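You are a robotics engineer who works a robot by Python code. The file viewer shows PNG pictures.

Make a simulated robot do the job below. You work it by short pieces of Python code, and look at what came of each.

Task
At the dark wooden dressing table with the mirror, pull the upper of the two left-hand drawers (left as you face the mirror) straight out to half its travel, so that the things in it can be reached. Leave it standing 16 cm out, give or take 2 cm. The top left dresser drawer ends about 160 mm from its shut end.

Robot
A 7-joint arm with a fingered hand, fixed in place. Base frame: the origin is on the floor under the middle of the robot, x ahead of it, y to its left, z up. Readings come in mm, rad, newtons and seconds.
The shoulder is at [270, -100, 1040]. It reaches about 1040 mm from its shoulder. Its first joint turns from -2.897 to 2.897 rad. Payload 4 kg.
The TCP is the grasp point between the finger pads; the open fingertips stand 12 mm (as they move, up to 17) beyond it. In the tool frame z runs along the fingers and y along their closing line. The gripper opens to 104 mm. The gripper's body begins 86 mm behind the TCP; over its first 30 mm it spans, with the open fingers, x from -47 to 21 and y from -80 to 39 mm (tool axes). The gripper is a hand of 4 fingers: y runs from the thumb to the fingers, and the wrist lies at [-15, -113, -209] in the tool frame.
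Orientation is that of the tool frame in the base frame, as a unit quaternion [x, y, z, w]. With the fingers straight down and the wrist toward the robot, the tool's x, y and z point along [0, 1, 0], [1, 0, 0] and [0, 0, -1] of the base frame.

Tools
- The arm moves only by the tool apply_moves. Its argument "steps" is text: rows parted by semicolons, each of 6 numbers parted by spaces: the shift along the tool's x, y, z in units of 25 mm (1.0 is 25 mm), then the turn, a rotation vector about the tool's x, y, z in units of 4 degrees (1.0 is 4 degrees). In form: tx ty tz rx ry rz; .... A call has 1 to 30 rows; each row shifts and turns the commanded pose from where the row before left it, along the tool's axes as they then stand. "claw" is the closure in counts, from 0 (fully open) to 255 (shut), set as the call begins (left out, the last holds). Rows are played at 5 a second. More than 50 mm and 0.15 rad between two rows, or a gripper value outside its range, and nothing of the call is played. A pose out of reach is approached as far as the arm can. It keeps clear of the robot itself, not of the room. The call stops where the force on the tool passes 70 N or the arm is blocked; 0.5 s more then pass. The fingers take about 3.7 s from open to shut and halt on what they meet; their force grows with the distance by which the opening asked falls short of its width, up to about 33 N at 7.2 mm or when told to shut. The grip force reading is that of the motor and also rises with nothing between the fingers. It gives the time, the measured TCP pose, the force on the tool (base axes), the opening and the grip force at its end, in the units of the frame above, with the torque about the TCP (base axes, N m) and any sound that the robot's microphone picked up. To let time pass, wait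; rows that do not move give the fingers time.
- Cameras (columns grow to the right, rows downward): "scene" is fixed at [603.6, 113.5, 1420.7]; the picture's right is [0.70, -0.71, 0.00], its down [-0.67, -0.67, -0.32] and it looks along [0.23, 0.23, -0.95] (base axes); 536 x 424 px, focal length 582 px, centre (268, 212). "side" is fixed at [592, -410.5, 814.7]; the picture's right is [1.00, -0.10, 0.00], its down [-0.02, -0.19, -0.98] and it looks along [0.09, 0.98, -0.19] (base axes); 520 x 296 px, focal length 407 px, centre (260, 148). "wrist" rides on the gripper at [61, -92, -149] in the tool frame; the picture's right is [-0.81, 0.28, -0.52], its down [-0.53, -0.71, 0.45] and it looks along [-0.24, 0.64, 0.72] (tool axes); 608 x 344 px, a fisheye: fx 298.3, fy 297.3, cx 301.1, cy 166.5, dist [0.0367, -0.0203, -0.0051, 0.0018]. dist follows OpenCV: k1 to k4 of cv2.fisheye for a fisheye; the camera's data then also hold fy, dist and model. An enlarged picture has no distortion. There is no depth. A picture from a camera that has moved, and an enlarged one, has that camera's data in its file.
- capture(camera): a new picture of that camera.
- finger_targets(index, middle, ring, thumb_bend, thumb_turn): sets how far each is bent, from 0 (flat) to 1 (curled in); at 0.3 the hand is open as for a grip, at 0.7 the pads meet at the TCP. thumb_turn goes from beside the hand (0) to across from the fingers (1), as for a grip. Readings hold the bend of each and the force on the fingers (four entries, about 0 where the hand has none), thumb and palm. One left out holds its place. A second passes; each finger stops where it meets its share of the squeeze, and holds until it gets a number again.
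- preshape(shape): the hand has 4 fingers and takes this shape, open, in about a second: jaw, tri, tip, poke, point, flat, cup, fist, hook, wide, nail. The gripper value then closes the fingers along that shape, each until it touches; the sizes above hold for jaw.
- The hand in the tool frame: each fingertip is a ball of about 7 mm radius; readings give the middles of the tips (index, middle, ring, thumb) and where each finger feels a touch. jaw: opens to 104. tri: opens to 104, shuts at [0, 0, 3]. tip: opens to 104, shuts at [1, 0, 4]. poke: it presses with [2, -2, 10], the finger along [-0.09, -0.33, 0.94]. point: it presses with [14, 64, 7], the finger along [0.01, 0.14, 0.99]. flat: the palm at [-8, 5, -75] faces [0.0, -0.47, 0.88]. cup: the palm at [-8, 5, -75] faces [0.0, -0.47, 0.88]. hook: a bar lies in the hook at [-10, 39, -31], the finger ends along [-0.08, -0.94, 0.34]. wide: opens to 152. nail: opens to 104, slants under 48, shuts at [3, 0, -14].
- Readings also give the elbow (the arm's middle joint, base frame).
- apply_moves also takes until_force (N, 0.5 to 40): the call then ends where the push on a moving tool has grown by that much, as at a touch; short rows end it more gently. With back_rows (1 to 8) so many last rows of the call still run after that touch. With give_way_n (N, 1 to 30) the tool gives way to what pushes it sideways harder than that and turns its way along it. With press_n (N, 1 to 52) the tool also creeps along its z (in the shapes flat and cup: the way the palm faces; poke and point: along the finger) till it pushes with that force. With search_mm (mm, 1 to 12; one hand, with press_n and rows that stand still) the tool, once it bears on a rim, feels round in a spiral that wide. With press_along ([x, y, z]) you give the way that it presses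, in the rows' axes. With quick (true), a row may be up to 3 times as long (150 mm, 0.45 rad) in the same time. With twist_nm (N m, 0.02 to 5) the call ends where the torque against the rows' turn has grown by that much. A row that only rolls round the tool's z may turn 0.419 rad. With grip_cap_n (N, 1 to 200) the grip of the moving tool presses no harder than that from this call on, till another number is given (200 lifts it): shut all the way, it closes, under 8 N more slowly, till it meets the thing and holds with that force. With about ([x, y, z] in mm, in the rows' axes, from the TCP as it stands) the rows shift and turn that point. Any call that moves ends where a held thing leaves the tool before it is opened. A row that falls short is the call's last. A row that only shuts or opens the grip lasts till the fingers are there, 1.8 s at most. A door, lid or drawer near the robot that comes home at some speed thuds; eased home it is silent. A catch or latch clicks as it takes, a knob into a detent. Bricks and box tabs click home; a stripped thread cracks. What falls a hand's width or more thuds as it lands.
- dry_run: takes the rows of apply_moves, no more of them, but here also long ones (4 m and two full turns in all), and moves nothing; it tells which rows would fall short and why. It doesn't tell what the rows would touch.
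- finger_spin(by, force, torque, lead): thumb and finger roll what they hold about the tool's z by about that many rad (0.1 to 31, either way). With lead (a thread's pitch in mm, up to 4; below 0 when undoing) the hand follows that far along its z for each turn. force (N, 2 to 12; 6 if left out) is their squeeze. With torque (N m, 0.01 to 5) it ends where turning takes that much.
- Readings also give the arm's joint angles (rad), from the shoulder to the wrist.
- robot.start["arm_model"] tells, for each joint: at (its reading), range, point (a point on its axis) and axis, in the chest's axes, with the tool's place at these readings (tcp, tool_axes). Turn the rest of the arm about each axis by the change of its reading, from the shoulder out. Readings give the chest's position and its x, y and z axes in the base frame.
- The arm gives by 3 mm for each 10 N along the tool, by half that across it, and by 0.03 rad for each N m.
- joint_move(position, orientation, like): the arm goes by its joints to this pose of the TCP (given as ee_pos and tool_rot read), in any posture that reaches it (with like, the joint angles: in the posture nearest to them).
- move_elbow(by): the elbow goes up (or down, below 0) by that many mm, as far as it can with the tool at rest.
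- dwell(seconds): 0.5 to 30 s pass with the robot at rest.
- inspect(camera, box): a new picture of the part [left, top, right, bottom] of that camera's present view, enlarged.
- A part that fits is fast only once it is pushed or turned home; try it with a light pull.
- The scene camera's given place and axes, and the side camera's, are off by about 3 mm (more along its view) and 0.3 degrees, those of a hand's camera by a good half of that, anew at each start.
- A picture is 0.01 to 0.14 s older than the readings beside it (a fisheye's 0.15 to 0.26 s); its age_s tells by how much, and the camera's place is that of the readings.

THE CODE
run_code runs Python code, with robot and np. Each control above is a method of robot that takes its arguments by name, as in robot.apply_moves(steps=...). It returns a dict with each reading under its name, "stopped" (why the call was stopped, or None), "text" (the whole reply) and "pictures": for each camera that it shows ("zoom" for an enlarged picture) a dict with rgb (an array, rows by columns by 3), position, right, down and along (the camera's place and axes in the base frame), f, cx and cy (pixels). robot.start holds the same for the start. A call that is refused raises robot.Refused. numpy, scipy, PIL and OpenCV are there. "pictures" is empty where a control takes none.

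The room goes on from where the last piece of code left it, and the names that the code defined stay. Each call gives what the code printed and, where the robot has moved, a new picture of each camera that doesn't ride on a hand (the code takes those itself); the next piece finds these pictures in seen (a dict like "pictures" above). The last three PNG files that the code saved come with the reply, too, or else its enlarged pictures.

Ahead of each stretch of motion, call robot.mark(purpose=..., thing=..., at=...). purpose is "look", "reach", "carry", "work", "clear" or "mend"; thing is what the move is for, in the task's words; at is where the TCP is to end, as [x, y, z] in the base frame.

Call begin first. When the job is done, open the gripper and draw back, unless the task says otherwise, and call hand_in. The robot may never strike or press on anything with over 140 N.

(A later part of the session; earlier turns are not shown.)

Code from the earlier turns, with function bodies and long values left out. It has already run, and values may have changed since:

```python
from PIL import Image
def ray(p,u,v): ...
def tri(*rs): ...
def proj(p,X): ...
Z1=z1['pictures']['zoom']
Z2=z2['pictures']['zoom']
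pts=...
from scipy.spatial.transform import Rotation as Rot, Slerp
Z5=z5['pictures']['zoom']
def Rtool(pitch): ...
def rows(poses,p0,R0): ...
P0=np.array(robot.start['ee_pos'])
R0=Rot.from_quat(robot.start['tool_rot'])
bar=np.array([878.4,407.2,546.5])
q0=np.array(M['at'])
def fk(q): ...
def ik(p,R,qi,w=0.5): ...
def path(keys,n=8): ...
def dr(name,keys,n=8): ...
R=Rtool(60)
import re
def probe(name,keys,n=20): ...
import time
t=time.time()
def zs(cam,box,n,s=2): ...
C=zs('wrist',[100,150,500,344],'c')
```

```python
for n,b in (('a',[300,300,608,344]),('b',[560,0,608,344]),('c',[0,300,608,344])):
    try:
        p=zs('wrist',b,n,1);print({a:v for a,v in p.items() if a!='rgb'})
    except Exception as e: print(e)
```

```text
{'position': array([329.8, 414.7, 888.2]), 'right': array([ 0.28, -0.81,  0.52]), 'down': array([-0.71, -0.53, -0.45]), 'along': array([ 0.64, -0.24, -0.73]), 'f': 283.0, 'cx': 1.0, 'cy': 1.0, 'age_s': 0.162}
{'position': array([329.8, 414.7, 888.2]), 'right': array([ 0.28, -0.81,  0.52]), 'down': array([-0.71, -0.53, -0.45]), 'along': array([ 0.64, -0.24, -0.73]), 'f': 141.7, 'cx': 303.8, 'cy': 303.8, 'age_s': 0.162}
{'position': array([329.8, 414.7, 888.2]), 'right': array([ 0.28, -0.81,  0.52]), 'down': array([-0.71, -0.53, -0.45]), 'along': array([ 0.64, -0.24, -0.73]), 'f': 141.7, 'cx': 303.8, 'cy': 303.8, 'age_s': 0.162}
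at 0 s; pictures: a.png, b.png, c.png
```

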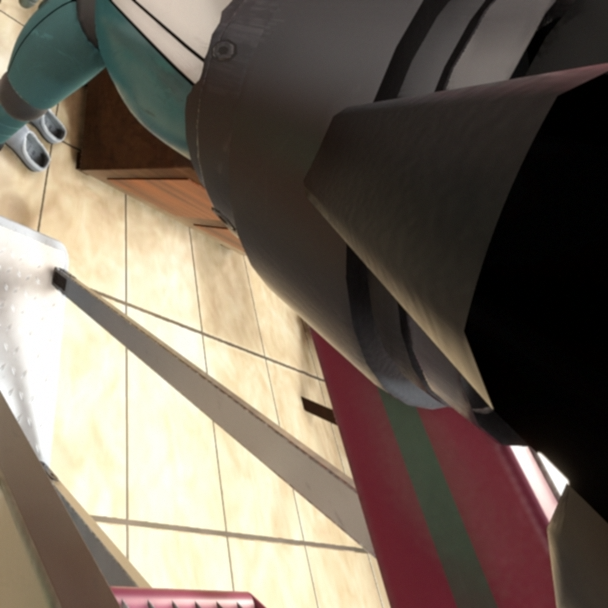

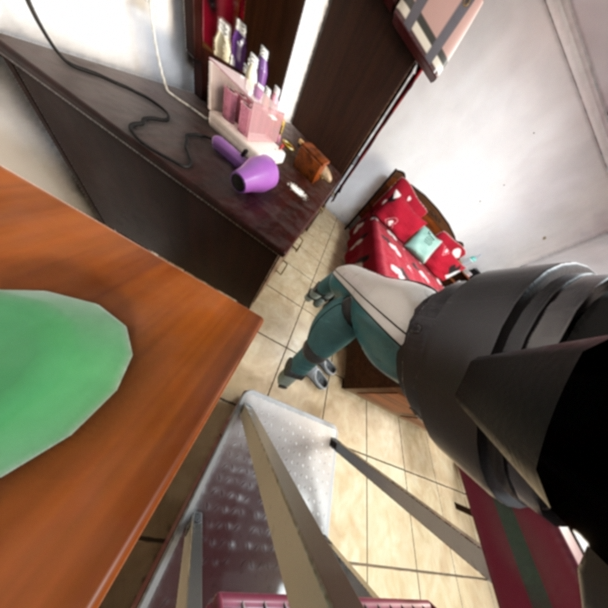

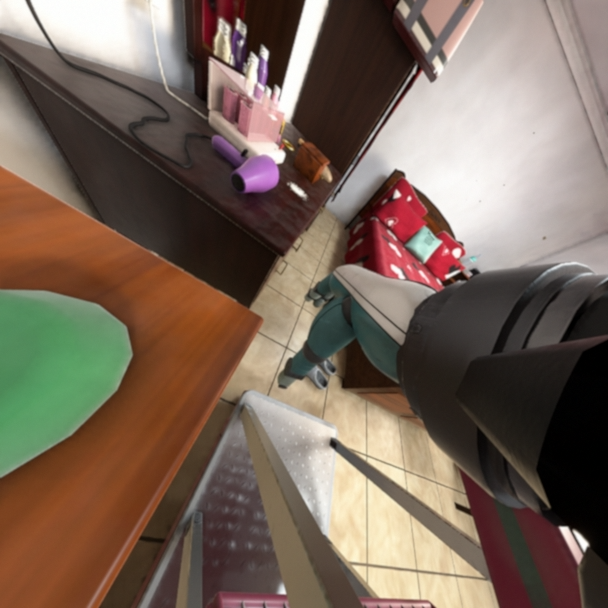

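```python
def pr(k,n=None,Rs=None):
    n=n or 30//len(k)
    probe(str(k),[(np.array(a,float),R0 if Rs is None else Rs[i]) for i,a in enumerate(k)],n)
pr([[520,351,741],[420,351,741]]*5)
pr([[420,451,741],[420,351,741]]*5)
pr([[420,351,841],[420,351,741]]*5)
pr([[420.4,351.4,741.2]]*10)
pr([[-200,351,741]])
pr([[100,400,741],[100,400,1300]])
pr([[560,351,741],[560,351,1400]])
pr([[560,250,741],[560,250,1400]])
pr([[420,500,741],[420,500,1400]])
pr([[570,200,741],[570,200,300]])
pr([[570,351,741],[570,351,300]])
```

```text
[[520, 351, 741], [420, 351, 741], [520, 351, 741], [420, 351, 741], [520, 351, 741], [420, 351, 741], [520, 351, 741], [420, 351, 741], [520, 351, 741], [420, 351, 741]] | row 30 / 30 every row is in reach 
    tcp [420. 351. 741.] q [-2.13  0.99 -0.78  2.17 -0.1   0.18  1.72] elbow [  98.  229. 1247.] wrist [307. 336. 950.]
[[420, 451, 741], [420, 351, 741], [420, 451, 741], [420, 351, 741], [420, 451, 741], [420, 351, 741], [420, 451, 741], [420, 351, 741], [420, 451, 741], [420, 351, 741]] | row 30 / 30 every row is in reach 
    tcp [420. 351. 741.] q [-2.13  1.   -0.78  2.17 -0.07  0.18  1.69] elbow [  96.  229. 1246.] wrist [307. 336. 950.]
[[420, 351, 841], [420, 351, 741], [420, 351, 841], [420, 351, 741], [420, 351, 841], [420, 351, 741], [420, 351, 841], [420, 351, 741], [420, 351, 841], [420, 351, 741]] | row 30 / 30 every row is in reach 
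    tcp [420. 351. 741.] q [-2.13  0.99 -0.78  2.17 -0.09  0.18  1.71] elbow [  97.  229. 1247.] wrist [307. 336. 950.]
[[420.4, 351.4, 741.2], [420.4, 351.4, 741.2], [420.4, 351.4, 741.2], [420.4, 351.4, 741.2], [420.4, 351.4, 741.2], [420.4, 351.4, 741.2], [420.4, 351.4, 741.2], [420.4, 351.4, 741.2], [420.4, 351.4, 741.2], [420.4, 351.4, 741.2]] | row 30 / 30 every row is in reach 
    tcp [420. 351. 741.] q [-2.13  0.99 -0.78  2.17 -0.08  0.18  1.71] elbow [  98.  230. 1247.] wrist [307. 336. 950.]
[[-200, 351, 741]] | row 30 / 30 every row is in reach 
    tcp [-200.  351.  741.] q [-2.78  1.29 -0.62  1.04  0.18  1.42  2.34] elbow [-111.   70. 1126.] wrist [-313.  336.  950.]
[[100, 400, 741], [100, 400, 1300]] | row 30 / 30 every row is in reach 
    tcp [ 100.  400. 1300.] q [-2.65  0.51 -1.    1.05 -0.22  1.87  1.63] elbow [  86.   38. 1398.] wrist [ -13.  385. 1509.]
[[560, 351, 741], [560, 351, 1400]] | row 22 / 30 the arm would meet the robot's body; short by 32.0 mm and 0.0 rad; another posture of the arm reaches the last 
    tcp [ 560.  351. 1049.] q [-2.    0.39 -1.    1.94 -0.38  0.69  1.34] elbow [ 227.   77. 1424.] wrist [ 447.  336. 1258.]
[[560, 250, 741], [560, 250, 1400]] | row 20 / 30 the arm would meet the robot's body; short by 9.0 mm and 0.0 rad; another posture of the arm reaches the last  
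    tcp [560. 250. 961.] q [-2.1   0.43 -1.2   2.31 -0.43  0.33  1.4 ] elbow [ 205.   84. 1418.] wrist [ 447.  235. 1170.]
[[420, 500, 741], [420, 500, 1400]] | row 29 / 30 the arm would meet the robot's body; short by 21.0 mm and 0.0 rad; no clear posture reaches the last pose from 
    tcp [ 420.  500. 1356.] q [-1.79  0.63 -0.84  0.61 -0.13  1.78  1.09] elbow [ 240.  170. 1368.] wrist [ 307.  485. 1565.]
[[570, 200, 741], [570, 200, 300]] | row 18 / 30 the arm would meet the robot's body; short by 16.0 mm and 0.0 rad; another posture of the arm reaches the last 
    tcp [570. 200. 653.] q [-1.73  1.26 -0.75  2.35 -0.15 -0.45  1.61] elbow [ 234.  312. 1140.] wrist [457. 185. 862.]
[[570, 351, 741], [570, 351, 300]] | row 22 / 30 the arm would meet the robot's body; short by 18.0 mm and 0.0 rad; another posture of the arm reaches the last 
    tcp [570. 351. 535.] q [-1.73  1.48 -0.65  1.81 -0.05 -0.07  1.69] elbow [ 229.  324. 1046.] wrist [457. 336. 744.]
at 0 s; pictures: scene, side
```

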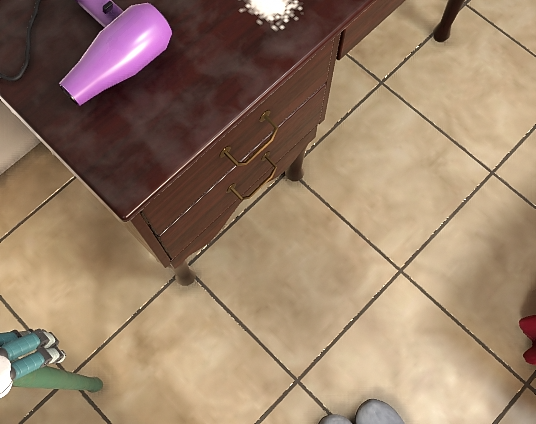

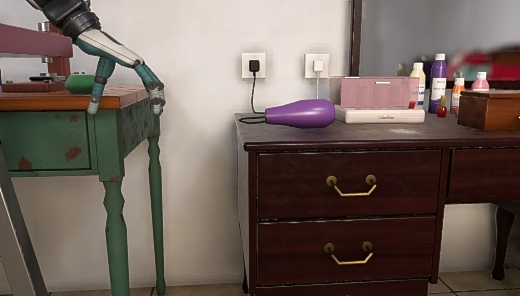

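```python
def stat(p,R):
    t=robot.dry_run(steps=rows([(np.array(p,float),R)],P0,R0))['text'].split('\n')[0]
    if 'every row' in t: return '.'
    if 'another posture' in t: return 'a'
    if 'no clear posture' in t: return '#'
    return '?'
Rv=Rot.from_euler('y',37,degrees=True)*R0
print(Rv.apply([-15,-113,-209]))
t=time.time()
xs=list(range(-100,751,85))
for z in (1120,):
    print('z',z,xs)
    for y in range(450,-51,-85):
        print('%5d'%y,' '.join(stat([x,y,z],Rv) for x in xs),round(time.time()-t))
        if time.time()-t>100: break
```

```text
[ 35.53 -15.   234.92]
z 1120 [-100, -15, 70, 155, 240, 325, 410, 495, 580, 665, 750]
  450 . . . . . . a a a a # 3
  365 . . . . a a a a a a a 5
  280 . . a # # a a a a a a 8
  195 a a a # # # a a a a a 12
  110 a a a a a a a a a a a 16
   25 a a a a a a a a a a a 21
at 0 s; pictures: scene, side
```

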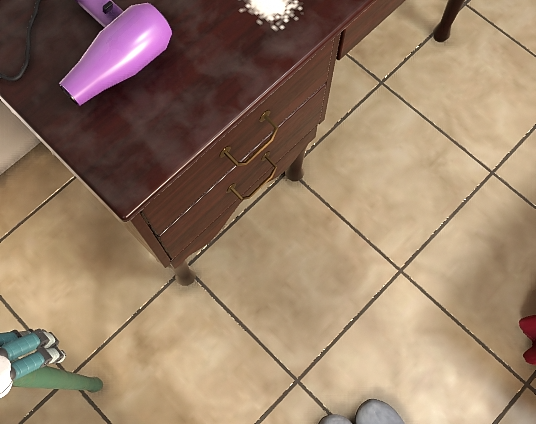

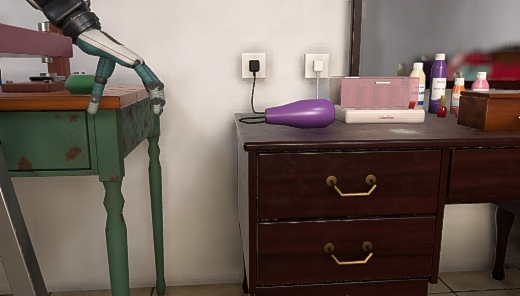

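```python
t=time.time()
xs=list(range(50,501,50))
for z in (950,1050,1250,1400):
    print('z',z,xs)
    for y in range(350,49,-50):
        print('%5d'%y,' '.join(stat([x,y,z],Rv) for x in xs),round(time.time()-t))
```

```text
z 950 [50, 100, 150, 200, 250, 300, 350, 400, 450, 500]
  350 . . . . # a a a . a 2
  300 . . . # # # a a a a 4
  250 a a # # # # a a a a 6
  200 a a # # # # # a a a 9
  150 a # # # # # # a a a 12
  100 # # # # # # # # a a 15
   50 # # # # # # # # # a 18
z 1050 [50, 100, 150, 200, 250, 300, 350, 400, 450, 500]
  350 . . . # # a a a a a 20
  300 . . # # # # a a a a 23
  250 . a # # # # a a a a 25
  200 a a # # # # a a a a 29
  150 a a a # # # a a a a 32
  100 a a a a # # a a a a 35
   50 a a # # # # # a a a 39
z 1250 [50, 100, 150, 200, 250, 300, 350, 400, 450, 500]
  350 . . . a a a a a a a 42
  300 a a # # # a a a a a 46
  250 a a # # # # a a a a 50
  200 a a # # # # # a a a 54
  150 a a a # # # # a a a 58
  100 a a a a a a a a a a 63
   50 a a a a a a a a a a 68
z 1400 [50, 100, 150, 200, 250, 300, 350, 400, 450, 500]
  350 a . . a a a a a # # 72
  300 a a a a a a a a a a 78
  250 a a a a a a a a a a 83
  200 a a a a a a a a a a 89
  150 a a a a a a a a a a 94
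  100 a a a a a a a a a a 99
   50 a a # # # # a a a a 105
at 0 s; pictures: scene, side
```

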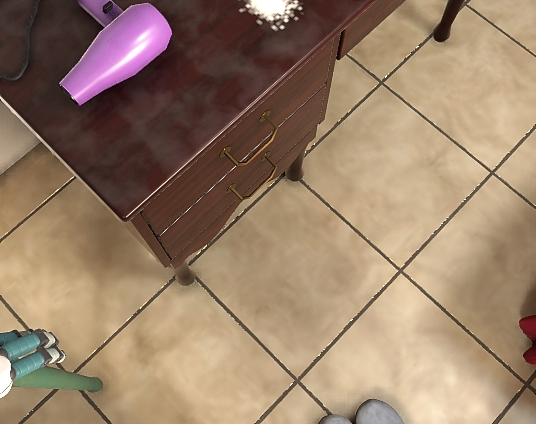

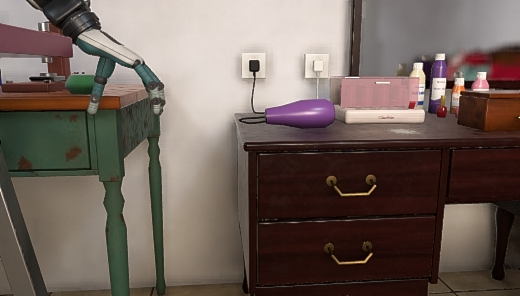

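```python
def first_fail(ps,p0=None,Ra=None):
    t=robot.dry_run(steps=rows(ps,P0 if p0 is None else p0,R0 if Ra is None else Ra))['text'].split('\n')[0]
    m=re.search(r'\(row (\d+): (.*)\)',t)
    return (int(m.group(1)),m.group(2)) if m else (0,t)
R=Rtool(60);tcp=bar-R.apply([-8,0,0]);pre=tcp-R.apply([0,0,60])
t=time.time()
for z in (1000,1050,1100,1150,1200,1250,1300):
    out=[]
    for y in (380,420,460,500,540):
        ps=path([([420,y,z],R0),([650,y-80,z],R0),([800,300,900],R0),(pre,R),(tcp,R)],6)
        k,s=first_fail(ps);out.append('%2d %s'%(k,s[:22]))
    print(z,out,round(time.time()-t))
print('top')
for z in range(1260,1420,20):
    print(z,[stat([x,y,z],Rv) for x,y in ((200,200),(230,200),(260,200),(230,240),(260,240),(300,180),(300,220))])
```

```text
1000 [' 7 the arm would meet the', '12 the arm would meet the', '12 the arm would meet the', '11 the arm would meet the', '10 the arm would meet the'] 7
1050 [' 7 the arm would meet the', ' 9 the arm would meet the', '11 the arm would meet the', '11 the arm would meet the', '10 the arm would meet the'] 14
1100 [' 7 the arm would meet the', ' 9 the arm would meet the', '12 the arm would meet the', '11 the arm would meet the', '10 the arm would meet the'] 21
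1150 ['13 the arm would meet the', '13 the arm would meet the', ' 0 every row is in reach', ' 0 every row is in reach', '10 the arm would meet the'] 25
1200 ['12 the arm would meet the', '16 the arm would meet the', '16 the arm would meet the', ' 0 every row is in reach', ' 9 the arm would meet the'] 30
1250 ['12 the arm would meet the', '16 the arm would meet the', ' 0 every row is in reach', ' 0 every row is in reach', ' 8 the arm would meet the'] 35
1300 ['12 the arm would meet the', '16 the arm would meet the', ' 0 every row is in reach', ' 0 every row is in reach', ' 6 the arm would meet the'] 39
top
1260 ['#', '#', '#', '#', '#', '#', '#']
1280 ['#', '#', '#', '#', '#', '#', 'a']
1300 ['#', '#', '#', '#', '#', 'a', 'a']
1320 ['#', '#', '#', '#', 'a', 'a', 'a']
1340 ['a', '#', 'a', '#', 'a', 'a', 'a']
1360 ['a', 'a', 'a', 'a', 'a', 'a', 'a']
1380 ['a', 'a', 'a', 'a', 'a', 'a', 'a']
1400 ['a', 'a', 'a', 'a', 'a', 'a', 'a']
at 0 s; pictures: scene, side
```

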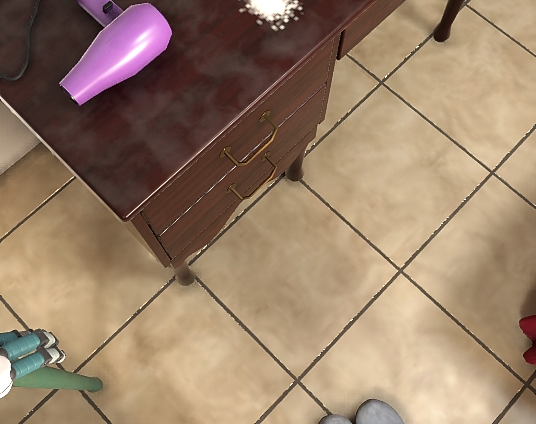

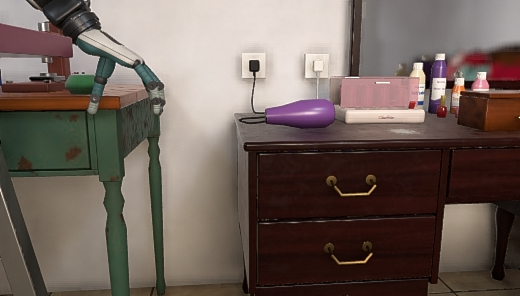

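```python
from scipy.interpolate import CubicSpline
def spline(pts,n=600):
    pts=np.array(pts,float);d=np.r_[0,np.cumsum(np.linalg.norm(np.diff(pts,axis=0),axis=1))]
    c=CubicSpline(d,pts,bc_type='natural')(np.linspace(0,d[-1],n))
    s=np.r_[0,np.cumsum(np.linalg.norm(np.diff(c,axis=0),axis=1))]
    return (lambda u:np.array([np.interp(u*s[-1],s,c[:,i]) for i in range(3)])),s[-1]
def segd(a,b):
    X=a+(b-a)*np.linspace(0,1,60)[:,None]
    return np.sqrt((X[:,0]-275)**2+(X[:,1]-210)**2+np.maximum(X[:,2]-1295,0)**2).min()
def arc(y,z,Rg,end,u0=0.4,u1=0.97,n=30,x1=480):
    f,L=spline([P0,[435,351+(y-351)*0.7,1000],[x1,y,z-30],[x1+130,y-15,z],[770,y-60,z-130],[855,355,850],end])
    sl=Slerp([0,1],Rot.concatenate([R0,Rg]))
    return [(f(u),sl(np.clip((u-u0)/(u1-u0),0,1))) for u in np.linspace(0,1,n+1)[1:]],L
for z in (1150,1200,1250,1300):
  for y in (400,430,460):
    o=[]
    for u0 in (0.25,0.4):
        ps,L=arc(y,z,R,pre,u0)
        k,s=first_fail(ps)
        q=q0;cl=[]
        for p,Rr in ps:
            q,e=ik(p,Rr,q);J=fk(q)[2];cl.append(min(segd(J[1],J[3]),segd(J[3],J[5])))
        o.append((k,round(min(cl)),int(np.argmin(cl))))
    print(z,y,round(L),o)
```

```text
1150 400 1195 [(10, 45, 6), (12, 45, 6)]
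1150 430 1200 [(11, 55, 6), (0, 55, 6)]
1150 460 1212 [(0, 64, 6), (0, 64, 6)]
1200 400 1290 [(10, 47, 5), (0, 47, 5)]
1200 430 1295 [(0, 56, 5), (0, 56, 5)]
1200 460 1306 [(0, 64, 5), (0, 64, 5)]
1250 400 1389 [(0, 46, 5), (0, 46, 5)]
1250 430 1393 [(0, 56, 5), (0, 56, 5)]
1250 460 1403 [(0, 64, 5), (0, 64, 5)]
1300 400 1490 [(0, 48, 4), (0, 48, 4)]
1300 430 1494 [(0, 57, 4), (0, 57, 4)]
1300 460 1503 [(0, 65, 4), (0, 65, 4)]
at 0 s; pictures: scene, side
```

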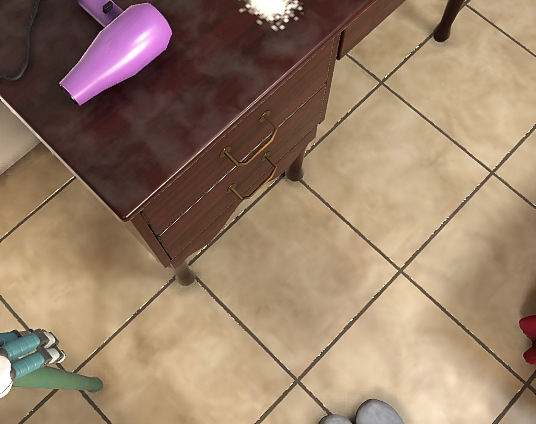

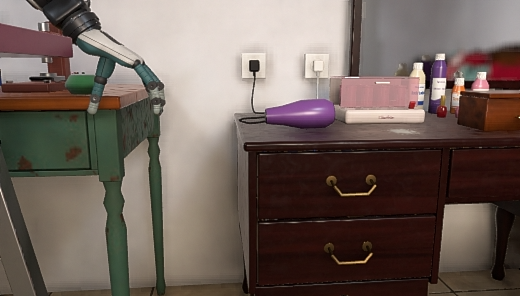

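```python
Wd=robot.inspect(camera='wrist',box=[560,0,608,344])['pictures']['zoom']
print('green table corner',*tri(ray(C,418/2,432/2),ray(Z5,352/2,288/2)))
print('cushion right',*tri(ray(Wd,90,310),ray(Z5,280/2,245/2)))
Rg=Rtool(60)
grasp=bar-Rg.apply([-11,3,-5])
app=np.array([0,np.cos(np.radians(70)),-np.sin(np.radians(70))])
look=grasp-app*85
print(grasp,look)
def mk(y=465,z=1215,u0=0.38,dy1=0.85):
    f,L=spline([P0,[432,351+(y-351)*dy1,1000],[480,y,z-35],[610,y-20,z],[770,y-70,z-130],[850,350,830],look])
    w=np.r_[0.45,0.8,np.ones(25),0.8,0.55,0.3];us=np.cumsum(w)/w.sum()
    sl=Slerp([0,1],Rot.concatenate([R0,Rg]))
    def sm(x): x=np.clip(x,0,1);return 0.5*x+0.5*x*x*(3-2*x)
    return [(f(u),sl(sm((u-u0)/(0.96-u0)))) for u in us],L
for a in ((465,1215,.38),(445,1215,.38),(485,1215,.38),(465,1180,.38),(465,1215,.28),(465,1215,.48)):
    ps,L=mk(*a);print(a,round(L),first_fail(ps))
ps,L=mk()
print(first_fail(ps[:27]+[ps[-1],(grasp,Rg),(grasp+[0,-165,0],Rg)]))
q=q0;pp,RR=P0,R0
for p,Rr in ps:
    q,e=ik(p,Rr,q);J=fk(q)[2]
    print(p.round(),round(np.linalg.norm(p-pp)),round((RR.inv()*Rr).magnitude(),3),q,J[3].round(),J[5].round(),round(min(segd(J[1],J[3]),segd(J[3],J[5]))));pp,RR=p,Rr
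```

```text
green table corner [396.52 405.36 759.24] [0.3747663257966598, 0.3747663257966375]
cushion right [337.54 475.93 786.36] [5.603309712835787, 5.603309712835859]
[867.4  407.1  540.67] [867.4  378.03 620.54]
(465, 1215, 0.38) 1315 (0, 'every row is in reach')
(445, 1215, 0.38) 1306 (0, 'every row is in reach')
(485, 1215, 0.38) 1326 (0, 'every row is in reach')
(465, 1180, 0.38) 1247 (0, 'every row is in reach')
(465, 1215, 0.28) 1315 (0, 'every row is in reach')
(465, 1215, 0.48) 1315 (0, 'every row is in reach')
(0, 'every row is in reach')
[421. 360. 760.] 21 0.0 [-2.13  0.96 -0.8   2.15 -0.1   0.23  1.69] [ 102.  222. 1261.] [308. 345. 970.] 99
[423. 376. 795.] 38 0.0 [-2.14  0.89 -0.83  2.12 -0.12  0.31  1.66] [ 109.  208. 1285.] [ 310.  361. 1004.] 99
[425. 395. 838.] 47 0.0 [-2.15  0.82 -0.86  2.06 -0.15  0.42  1.62] [ 118.  191. 1311.] [ 312.  380. 1047.] 96
[427. 413. 881.] 47 0.0 [-2.15  0.75 -0.89  2.   -0.17  0.53  1.59] [ 128.  174. 1332.] [ 314.  398. 1091.] 90
[429. 428. 926.] 47 0.0 [-2.15  0.69 -0.91  1.93 -0.18  0.63  1.55] [ 137.  159. 1351.] [ 316.  413. 1135.] 83
[431. 441. 971.] 47 0.0 [-2.16  0.64 -0.93  1.85 -0.2   0.74  1.51] [ 147.  144. 1366.] [ 317.  426. 1180.] 76
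[ 433.  451. 1017.] 47 0.0 [-2.16  0.59 -0.94  1.77 -0.21  0.85  1.47] [ 156.  131. 1378.] [ 319.  436. 1226.] 73
[ 436.  459. 1063.] 47 0.0 [-2.15  0.55 -0.95  1.68 -0.22  0.95  1.43] [ 165.  120. 1389.] [ 322.  444. 1273.] 78
[ 443.  464. 1110.] 47 0.0 [-2.13  0.52 -0.96  1.59 -0.23  1.05  1.38] [ 176.  112. 1396.] [ 330.  449. 1319.] 88
[ 460.  466. 1154.] 47 0.0 [-2.09  0.5  -0.96  1.49 -0.22  1.13  1.31] [ 189.  109. 1402.] [ 346.  451. 1363.] 100
[ 490.  464. 1189.] 47 0.0 [-2.01  0.49 -0.96  1.4  -0.21  1.18  1.22] [ 207.  111. 1404.] [ 377.  449. 1398.] 108
[ 532.  459. 1209.] 47 0.037 [-1.92  0.47 -0.95  1.36 -0.2   1.15  1.12] [ 227.  111. 1407.] [ 418.  438. 1417.] 115
[ 578.  451. 1217.] 47 0.071 [-1.83  0.45 -0.93  1.36 -0.18  1.06  1.  ] [ 248.  107. 1411.] [ 461.  419. 1422.] 124
[ 624.  442. 1212.] 47 0.085 [-1.74  0.43 -0.89  1.4  -0.15  0.93  0.88] [ 268.  102. 1414.] [ 506.  396. 1414.] 135
[ 667.  432. 1195.] 47 0.098 [-1.63  0.41 -0.84  1.46 -0.11  0.77  0.74] [ 289.   96. 1417.] [ 549.  370. 1393.] 147
[ 704.  421. 1169.] 47 0.108 [-1.49  0.4  -0.75  1.53 -0.04  0.59  0.57] [ 313.   89. 1419.] [ 588.  342. 1361.] 162
[ 735.  410. 1135.] 47 0.116 [-1.3   0.39 -0.58  1.61  0.06  0.41  0.35] [ 343.   79. 1419.] [ 623.  313. 1322.] 181
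[ 762.  399. 1098.] 47 0.122 [-0.99  0.39 -0.27  1.68  0.17  0.24  0.08] [ 387.   58. 1417.] [ 656.  284. 1279.] 209
[ 785.  388. 1058.] 47 0.125 [-0.56  0.44  0.19  1.73  0.16  0.09 -0.14] [ 449.   21. 1407.] [ 688.  255. 1232.] 255
[ 804.  377. 1017.] 47 0.126 [-0.22  0.57  0.57  1.76  0.03 -0.01 -0.26] [ 516.  -24. 1379.] [ 718.  228. 1183.] 295
[819. 367. 973.] 47 0.125 [-0.02  0.74  0.79  1.76 -0.13 -0.07 -0.37] [ 576.  -67. 1334.] [ 747.  204. 1132.] 308
[832. 358. 929.] 47 0.122 [ 0.11  0.93  0.93  1.74 -0.29 -0.07 -0.48] [ 626. -106. 1274.] [ 774.  183. 1080.] 310
[842. 352. 883.] 47 0.116 [ 0.19  1.13  1.04  1.69 -0.42 -0.02 -0.61] [ 662. -139. 1202.] [ 799.  168. 1028.] 310
[849. 350. 837.] 47 0.107 [ 0.24  1.34  1.14  1.61 -0.53  0.08 -0.76] [ 684. -162. 1122.] [821. 158. 975.] 310
[855. 352. 790.] 47 0.097 [ 0.25  1.53  1.23  1.52 -0.6   0.2  -0.93] [ 690. -170. 1044.] [842. 154. 923.] 310
[859. 356. 743.] 47 0.084 [ 0.25  1.7   1.32  1.4  -0.64  0.32 -1.1 ] [ 687. -164.  976.] [859. 156. 872.] 310
[863. 363. 697.] 47 0.069 [ 0.21  1.83  1.39  1.27 -0.65  0.44 -1.26] [ 677. -147.  922.] [873. 161. 823.] 310
[865. 370. 660.] 38 0.03 [ 0.17  1.92  1.44  1.16 -0.65  0.51 -1.37] [ 668. -127.  889.] [880. 167. 784.] 310
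[867. 375. 634.] 26 0.0 [ 0.14  1.97  1.46  1.09 -0.65  0.53 -1.42] [ 662. -114.  872.] [882. 172. 759.] 310
[867. 378. 621.] 14 0.0 [ 0.12  1.99  1.48  1.05 -0.64  0.55 -1.46] [ 658. -105.  862.] [882. 175. 745.] 310
at 0 s; pictures: scene, side, 541_zoom.png
```

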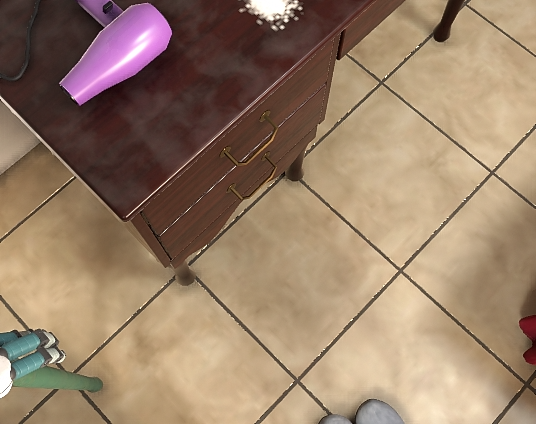

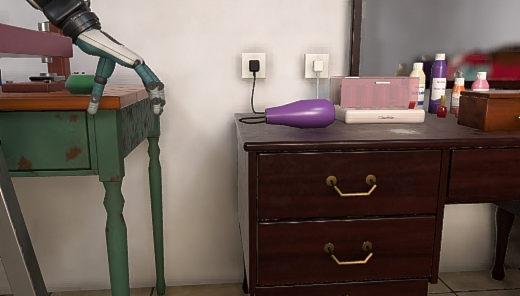

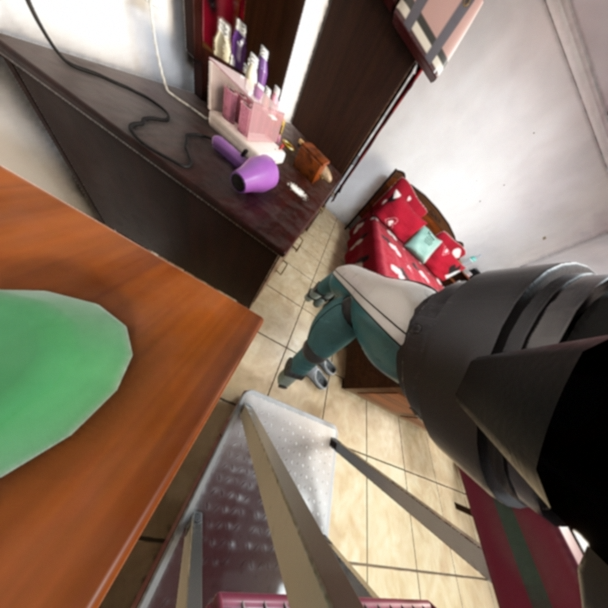

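```python
robot.mark(purpose='reach',thing='handle of the top left dresser drawer',at=[float(v) for v in grasp])
r=robot.apply_moves(steps=rows(ps,P0,R0),claw=194)
print(r['text'])
w=robot.capture(camera='wrist')['pictures']['wrist'];Image.fromarray(w['rgb']).resize((1216,688),Image.LANCZOS).save('w.png')
```

```text
t: 8.4
ee_pos: [867.6, 377.5, 618.6]
tool_rot: [0.001, 0.965, 0.26, -0.001]
force: [0.3, -0.3, -0.3]
torque: [-0.02, 0.03, 0.01]
gripper_width: 24.1
gripper_force: 0.1
shape: jaw
bend: [0.61, 0.6, 0.61, 0.61, 1.0]
finger forces: [0.0, 0.0, 0.0, 0.1, 0.0, 0.0]
fingertips: [[5.9, 19.1, 3.6], [-11.2, 18.9, 3.9], [-27.3, 20.3, -0.6], [0.2, -20.6, 3.4]]
joint angles: [0.061, 1.798, 1.112, 1.052, 0.115, 0.49, -1.901]
elbow: [681.9, -90.5, 926.9]
joints allow a turn about the tool's z of: [3.491, -0.698]
chest position: [272.5, -0.5, 1038.9]
chest axes: [[1.0, 0.0001, -0.0021], [-0.0001, 1.0, 0.0003], [0.0021, -0.0003, 1.0]]
at 8 s; pictures: scene, side, w.png
```

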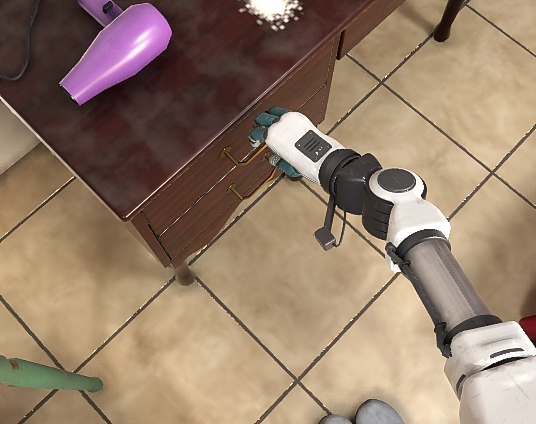

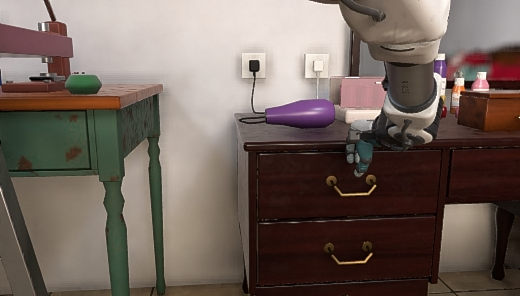

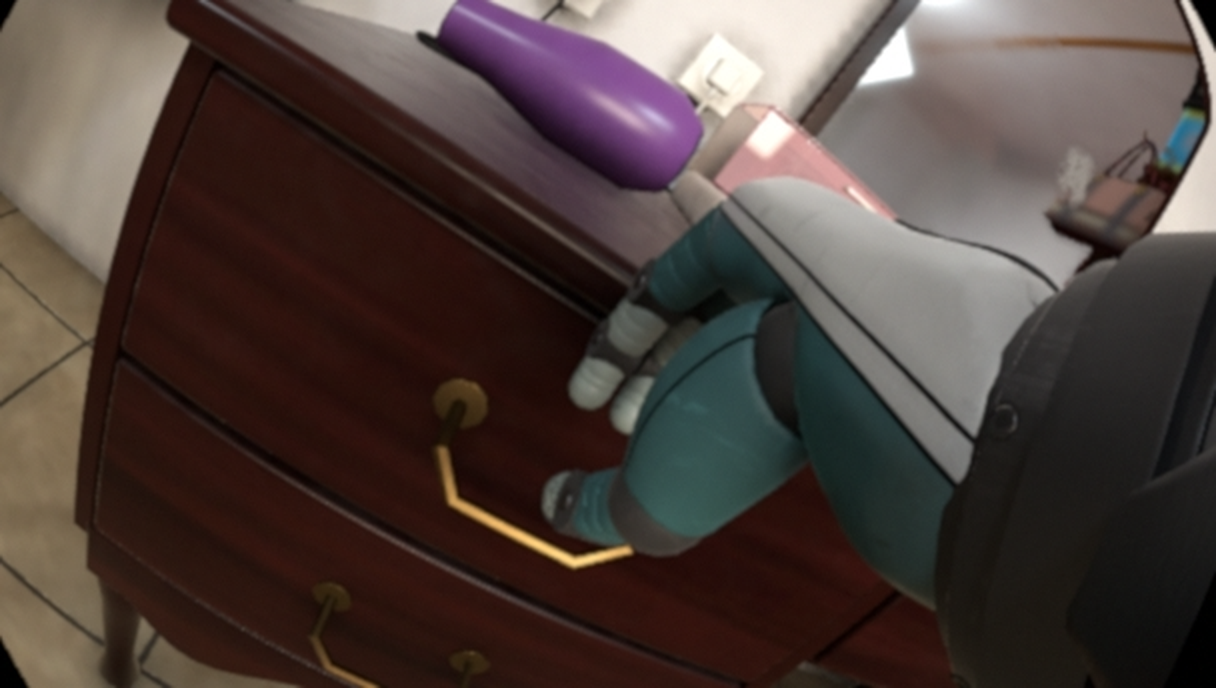

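```python
from PIL import ImageDraw
H={k:tri(ray(Z1,*a),ray(Z2,*b))[0] for k,(a,b) in pts.items()}
def tips(r):
    Rr=Rot.from_quat(r['tool_rot']);return [np.array(r['ee_pos'])+Rr.apply(t) for t in r['fingertips']]
def ov(cam,box,n,r,dy=0,s=2):
    p=robot.inspect(camera=cam,box=box)['pictures']['zoom']
    im=Image.fromarray(p['rgb']).resize((p['rgb'].shape[1]*s,p['rgb'].shape[0]*s),Image.LANCZOS);d=ImageDraw.Draw(im)
    for X in H.values():
        u,v=proj(p,X+[0,dy,0])*s;d.ellipse([u-3,v-3,u+3,v+3],outline=(0,255,0))
    for X in tips(r):
        u,v=proj(p,X)*s;k=7*s*p['f']/((X-p['position'])@p['along']);d.ellipse([u-k,v-k,u+k,v+k],outline=(0,128,255))
    im.save(n+'.png');return p
W1=ov('wrist',[195,165,335,300],'a',r);S1=ov('side',[315,145,400,205],'b',r);C1=ov('scene',[205,95,315,195],'c',r)
```

```text
at 8 s; pictures: a.png, b.png, c.png
```

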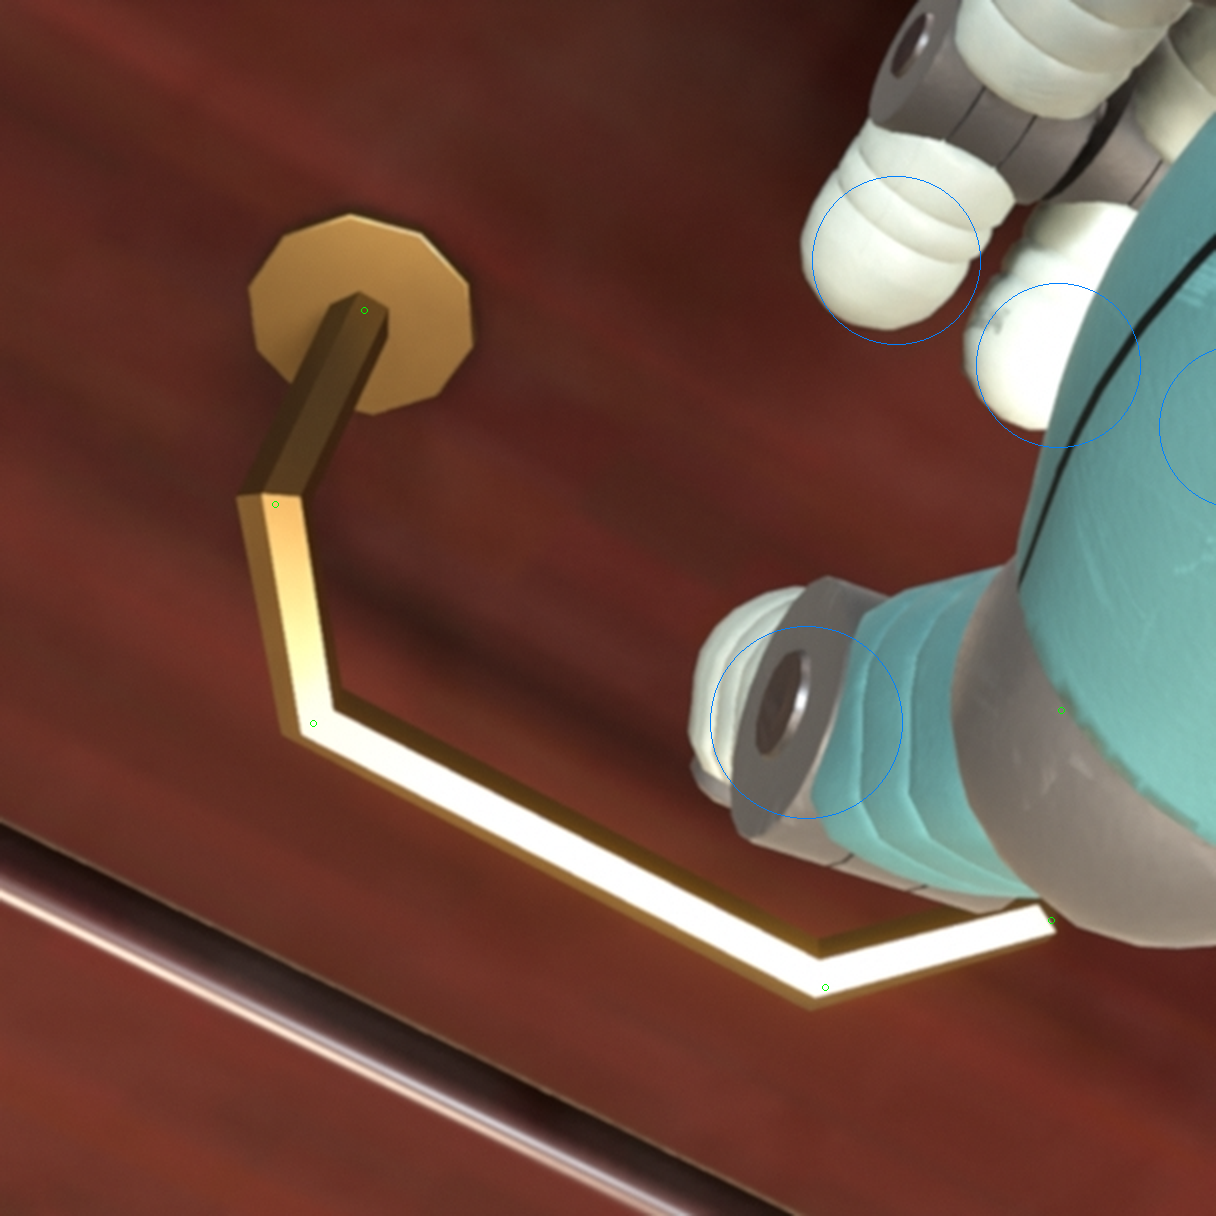

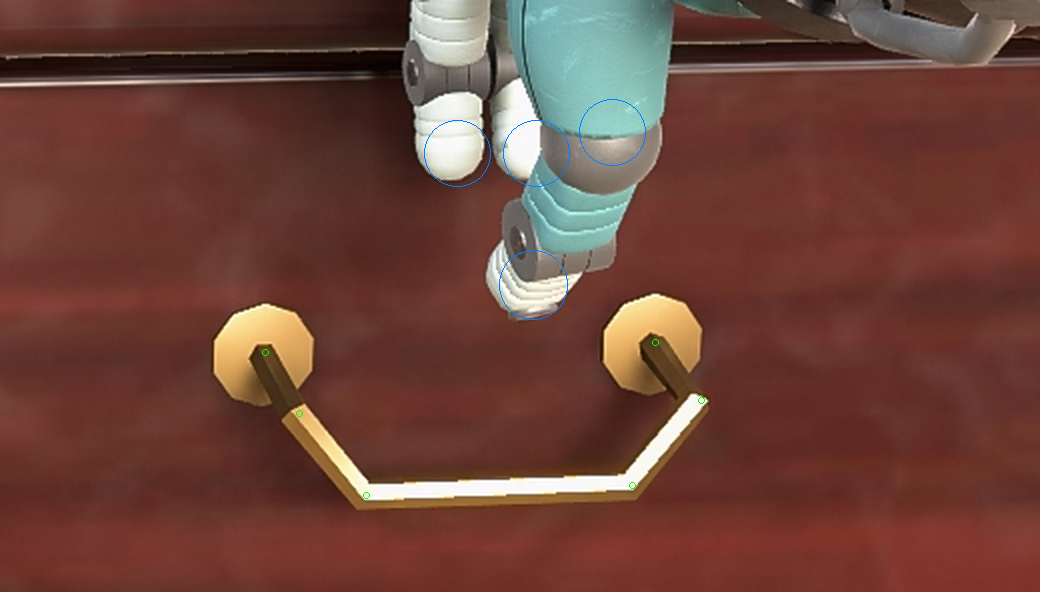

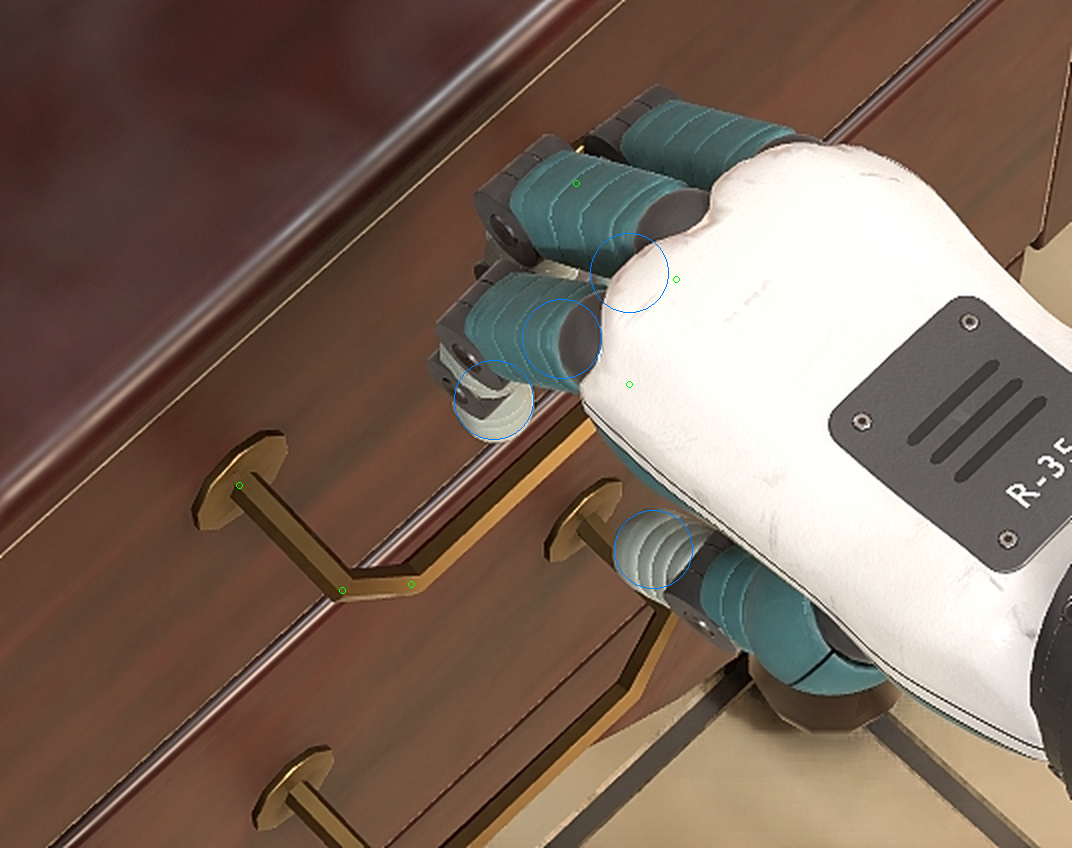

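```python
def at_z(p,u,v,z):
    o,d=ray(p,u,v);return o+d*(z-o[2])/d[2]
print('knuckle',[at_z(C1,500/2,163/2,z) for z in (655,665,675)],'dip',at_z(C1,432/2,355/2,640))
def cur(r): return np.array(r['ee_pos']),Rot.from_quat(r['tool_rot'])
def line(d,w):
    us=np.cumsum(w)/np.sum(w);return rows([(np.array(d)*u,Rg) for u in us],np.zeros(3),Rg)
p,_=cur(r)
st=line(grasp+[0.5,-0.5,0]-p,[8,14,16,15,12,9,6,3])
print(robot.dry_run(steps=st)['text'])
r=robot.apply_moves(steps=st)
print(r['text'])
W2=ov('wrist',[215,120,355,290],'a',r);S2=ov('side',[315,155,400,215],'b',r);C2=ov('scene',[205,95,315,195],'c',r)
```

```text
knuckle [array([884.76, 416.43, 655.  ]), array([881.09, 412.48, 665.  ]), array([877.42, 408.52, 675.  ])] dip [855.37 404.24 640.  ]
every row is in reach
fingertips at the last pose, as now bent (base frame): [[861.0, 425.0, 548.0], [878.0, 425.0, 548.0], [894.0, 424.0, 552.0], [867.0, 391.0, 529.0]]
t: 10.4
ee_pos: [868.4, 406.9, 541.5]
tool_rot: [0.001, 0.965, 0.26, -0.002]
force: [0.2, -1.5, 0.4]
torque: [0.03, 0.01, -0.01]
gripper_width: 24.3
gripper_force: 0.1
shape: jaw
bend: [0.61, 0.62, 0.61, 0.61, 1.0]
finger forces: [0.0, 1.7, 0.0, 0.0, 0.0, 0.1]
fingertips: [[5.9, 19.1, 3.6], [-10.8, 17.9, 4.7], [-27.3, 20.3, -0.6], [0.2, -20.6, 3.4]]
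touch: [-, [-11.3, 39.3, -1.7], -, -]
joint angles: [-0.113, 1.96, 1.164, 0.707, 0.115, 0.621, -1.969]
elbow: [650.7, -19.3, 866.0]
joints allow a turn about the tool's z of: [2.967, -0.175]
chest position: [272.5, -0.4, 1038.9]
chest axes: [[1.0, -0.0001, -0.002], [0.0001, 1.0, 0.0002], [0.002, -0.0002, 1.0]]
at 10 s; pictures: scene, side, a.png, b.png, c.png
```

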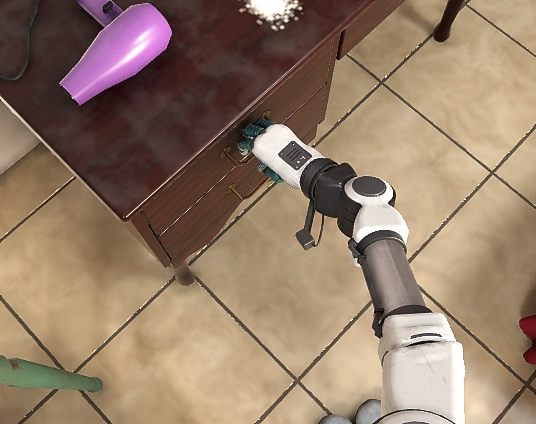

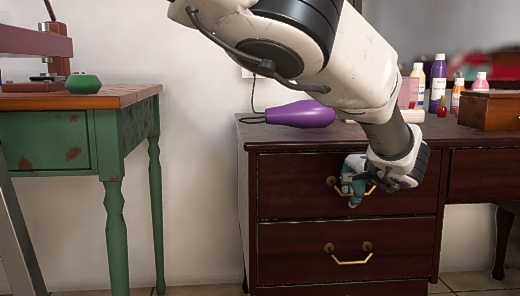

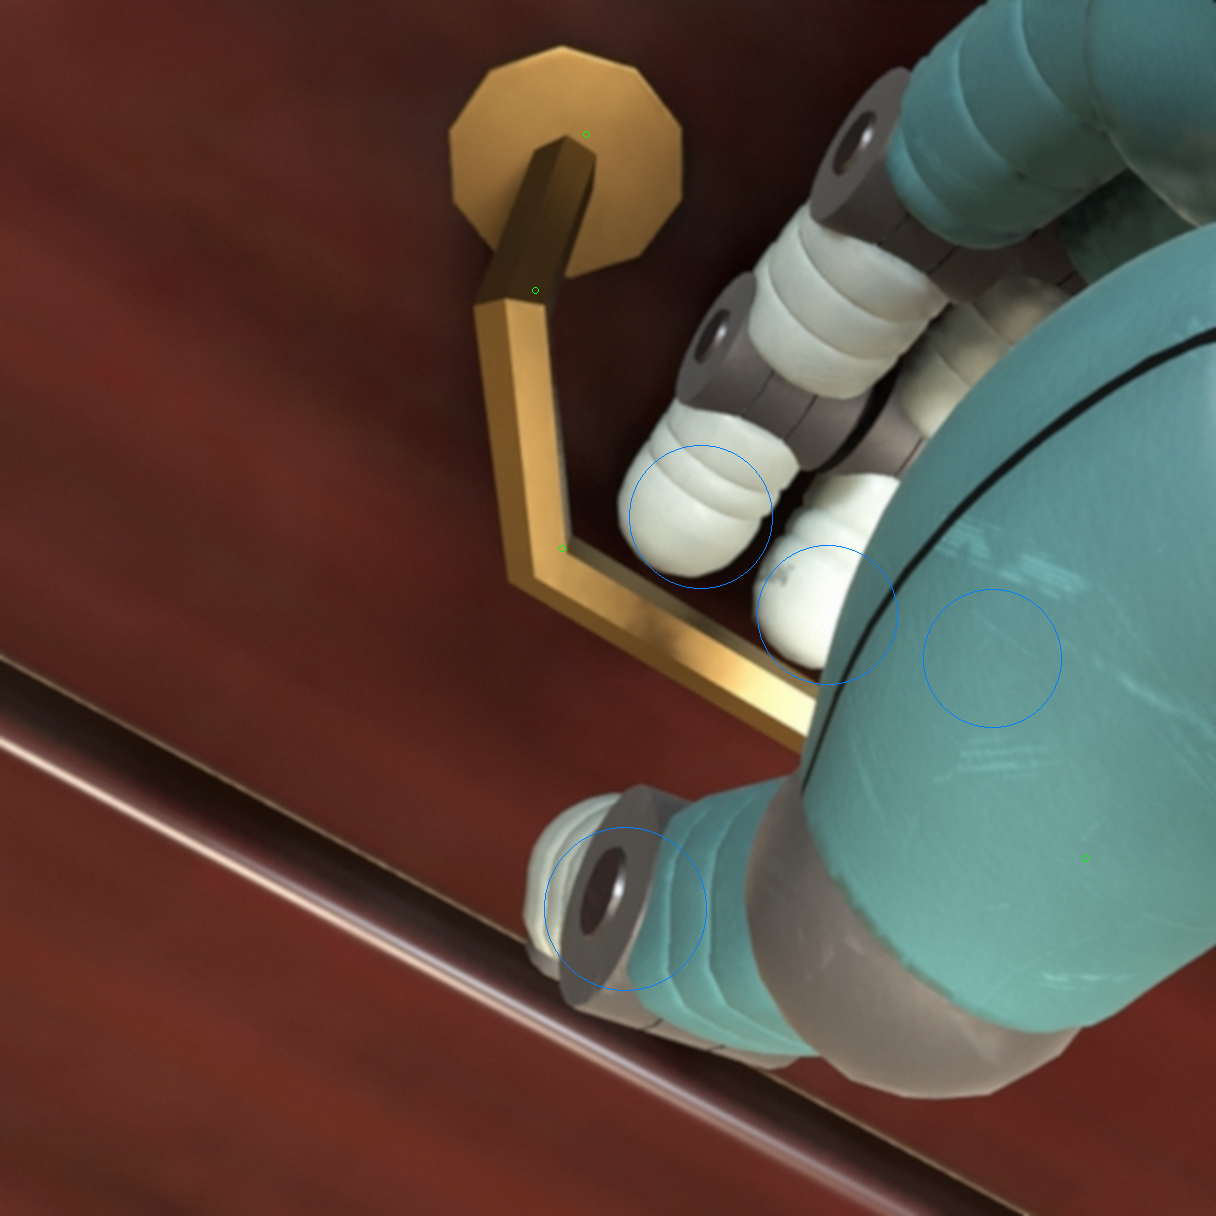

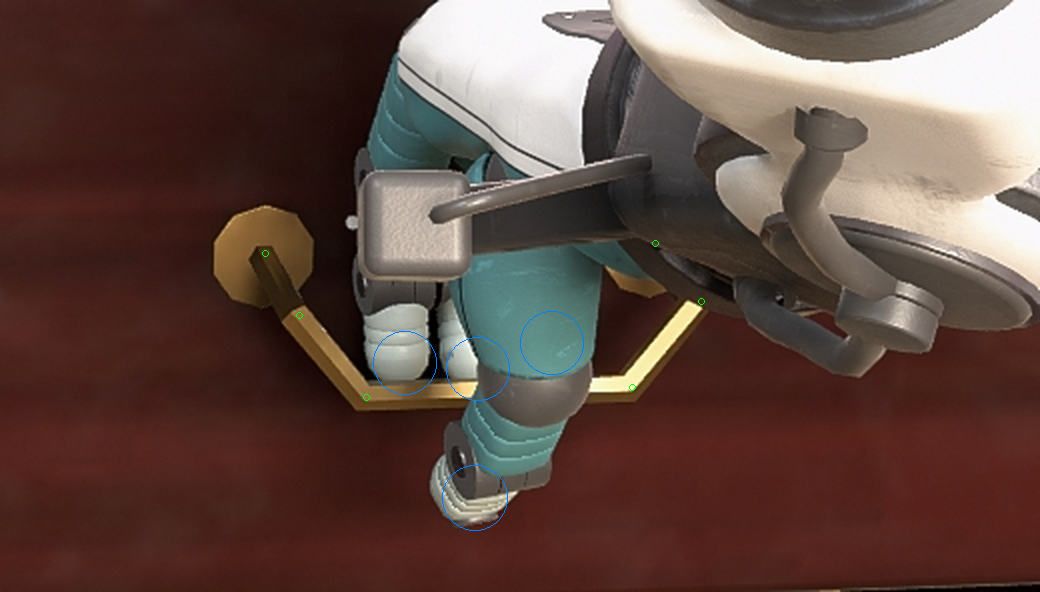

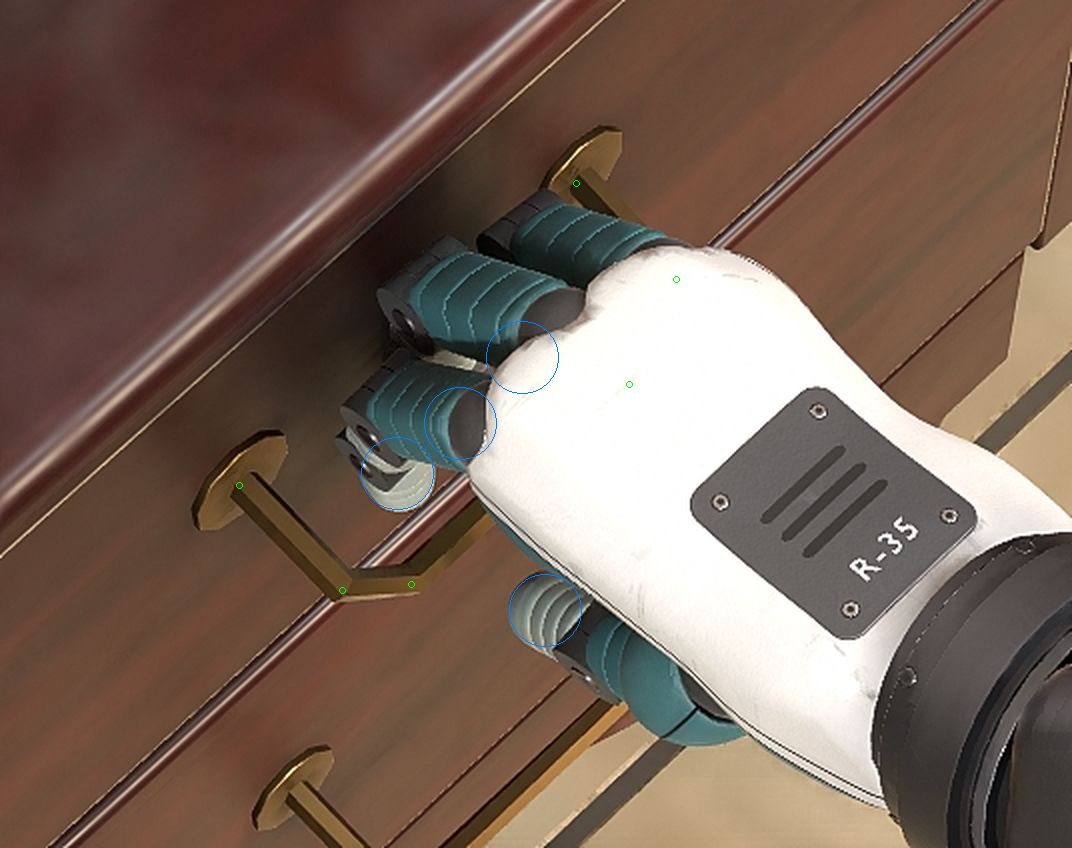

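```python
r=robot.apply_moves(steps=line([1,-0.8,-1.8],[1,1])+'; 0 0 0 0 0 0',claw=255)
print(r['text'])
W3=ov('wrist',[215,120,355,290],'a',r);S3=ov('side',[315,155,400,215],'b',r);C3=ov('scene',[205,95,315,195],'c',r)
wp=[2,4,7,10]+[12]*10+[8,5,3,1]
print(sum(wp),robot.dry_run(steps=line([0,-160,0],wp))['text'])
```

```text
t: 11.5
ee_pos: [869.3, 406.3, 540.8]
tool_rot: [0.0, 0.966, 0.259, -0.002]
force: [-0.4, 1.6, 0.5]
torque: [-0.01, -0.03, 0.02]
gripper_width: 1.5
gripper_force: 18.3
shape: jaw
bend: [0.66, 0.66, 0.65, 0.71, 1.0]
finger forces: [0.6, 0.6, 0.4, 0.0, 0.0, 0.1]
fingertips: [[6.5, 11.9, 4.4], [-11.2, 12.0, 3.8], [-27.7, 14.2, -0.1], [0.2, -6.5, 3.3]]
touch: [[6.2, 7.5, 0.0], [-11.0, 6.6, -0.7], [-27.8, 7.8, -0.8], -]
joint angles: [-0.117, 1.962, 1.164, 0.696, 0.113, 0.628, -1.969]
elbow: [645.5, -19.2, 868.2]
joints allow a turn about the tool's z of: [2.967, -0.175]
chest position: [272.5, -0.2, 1038.9]
chest axes: [[1.0, 0.0, -0.002], [0.0, 1.0, 0.0], [0.002, 0.0, 1.0]]
160 every row is in reach
fingertips at the last pose, as now bent (base frame): [[862.0, 258.0, 543.0], [879.0, 258.0, 542.0], [897.0, 258.0, 547.0], [868.0, 242.0, 534.0]]
at 12 s; pictures: scene, side, a.png, b.png, c.png
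```

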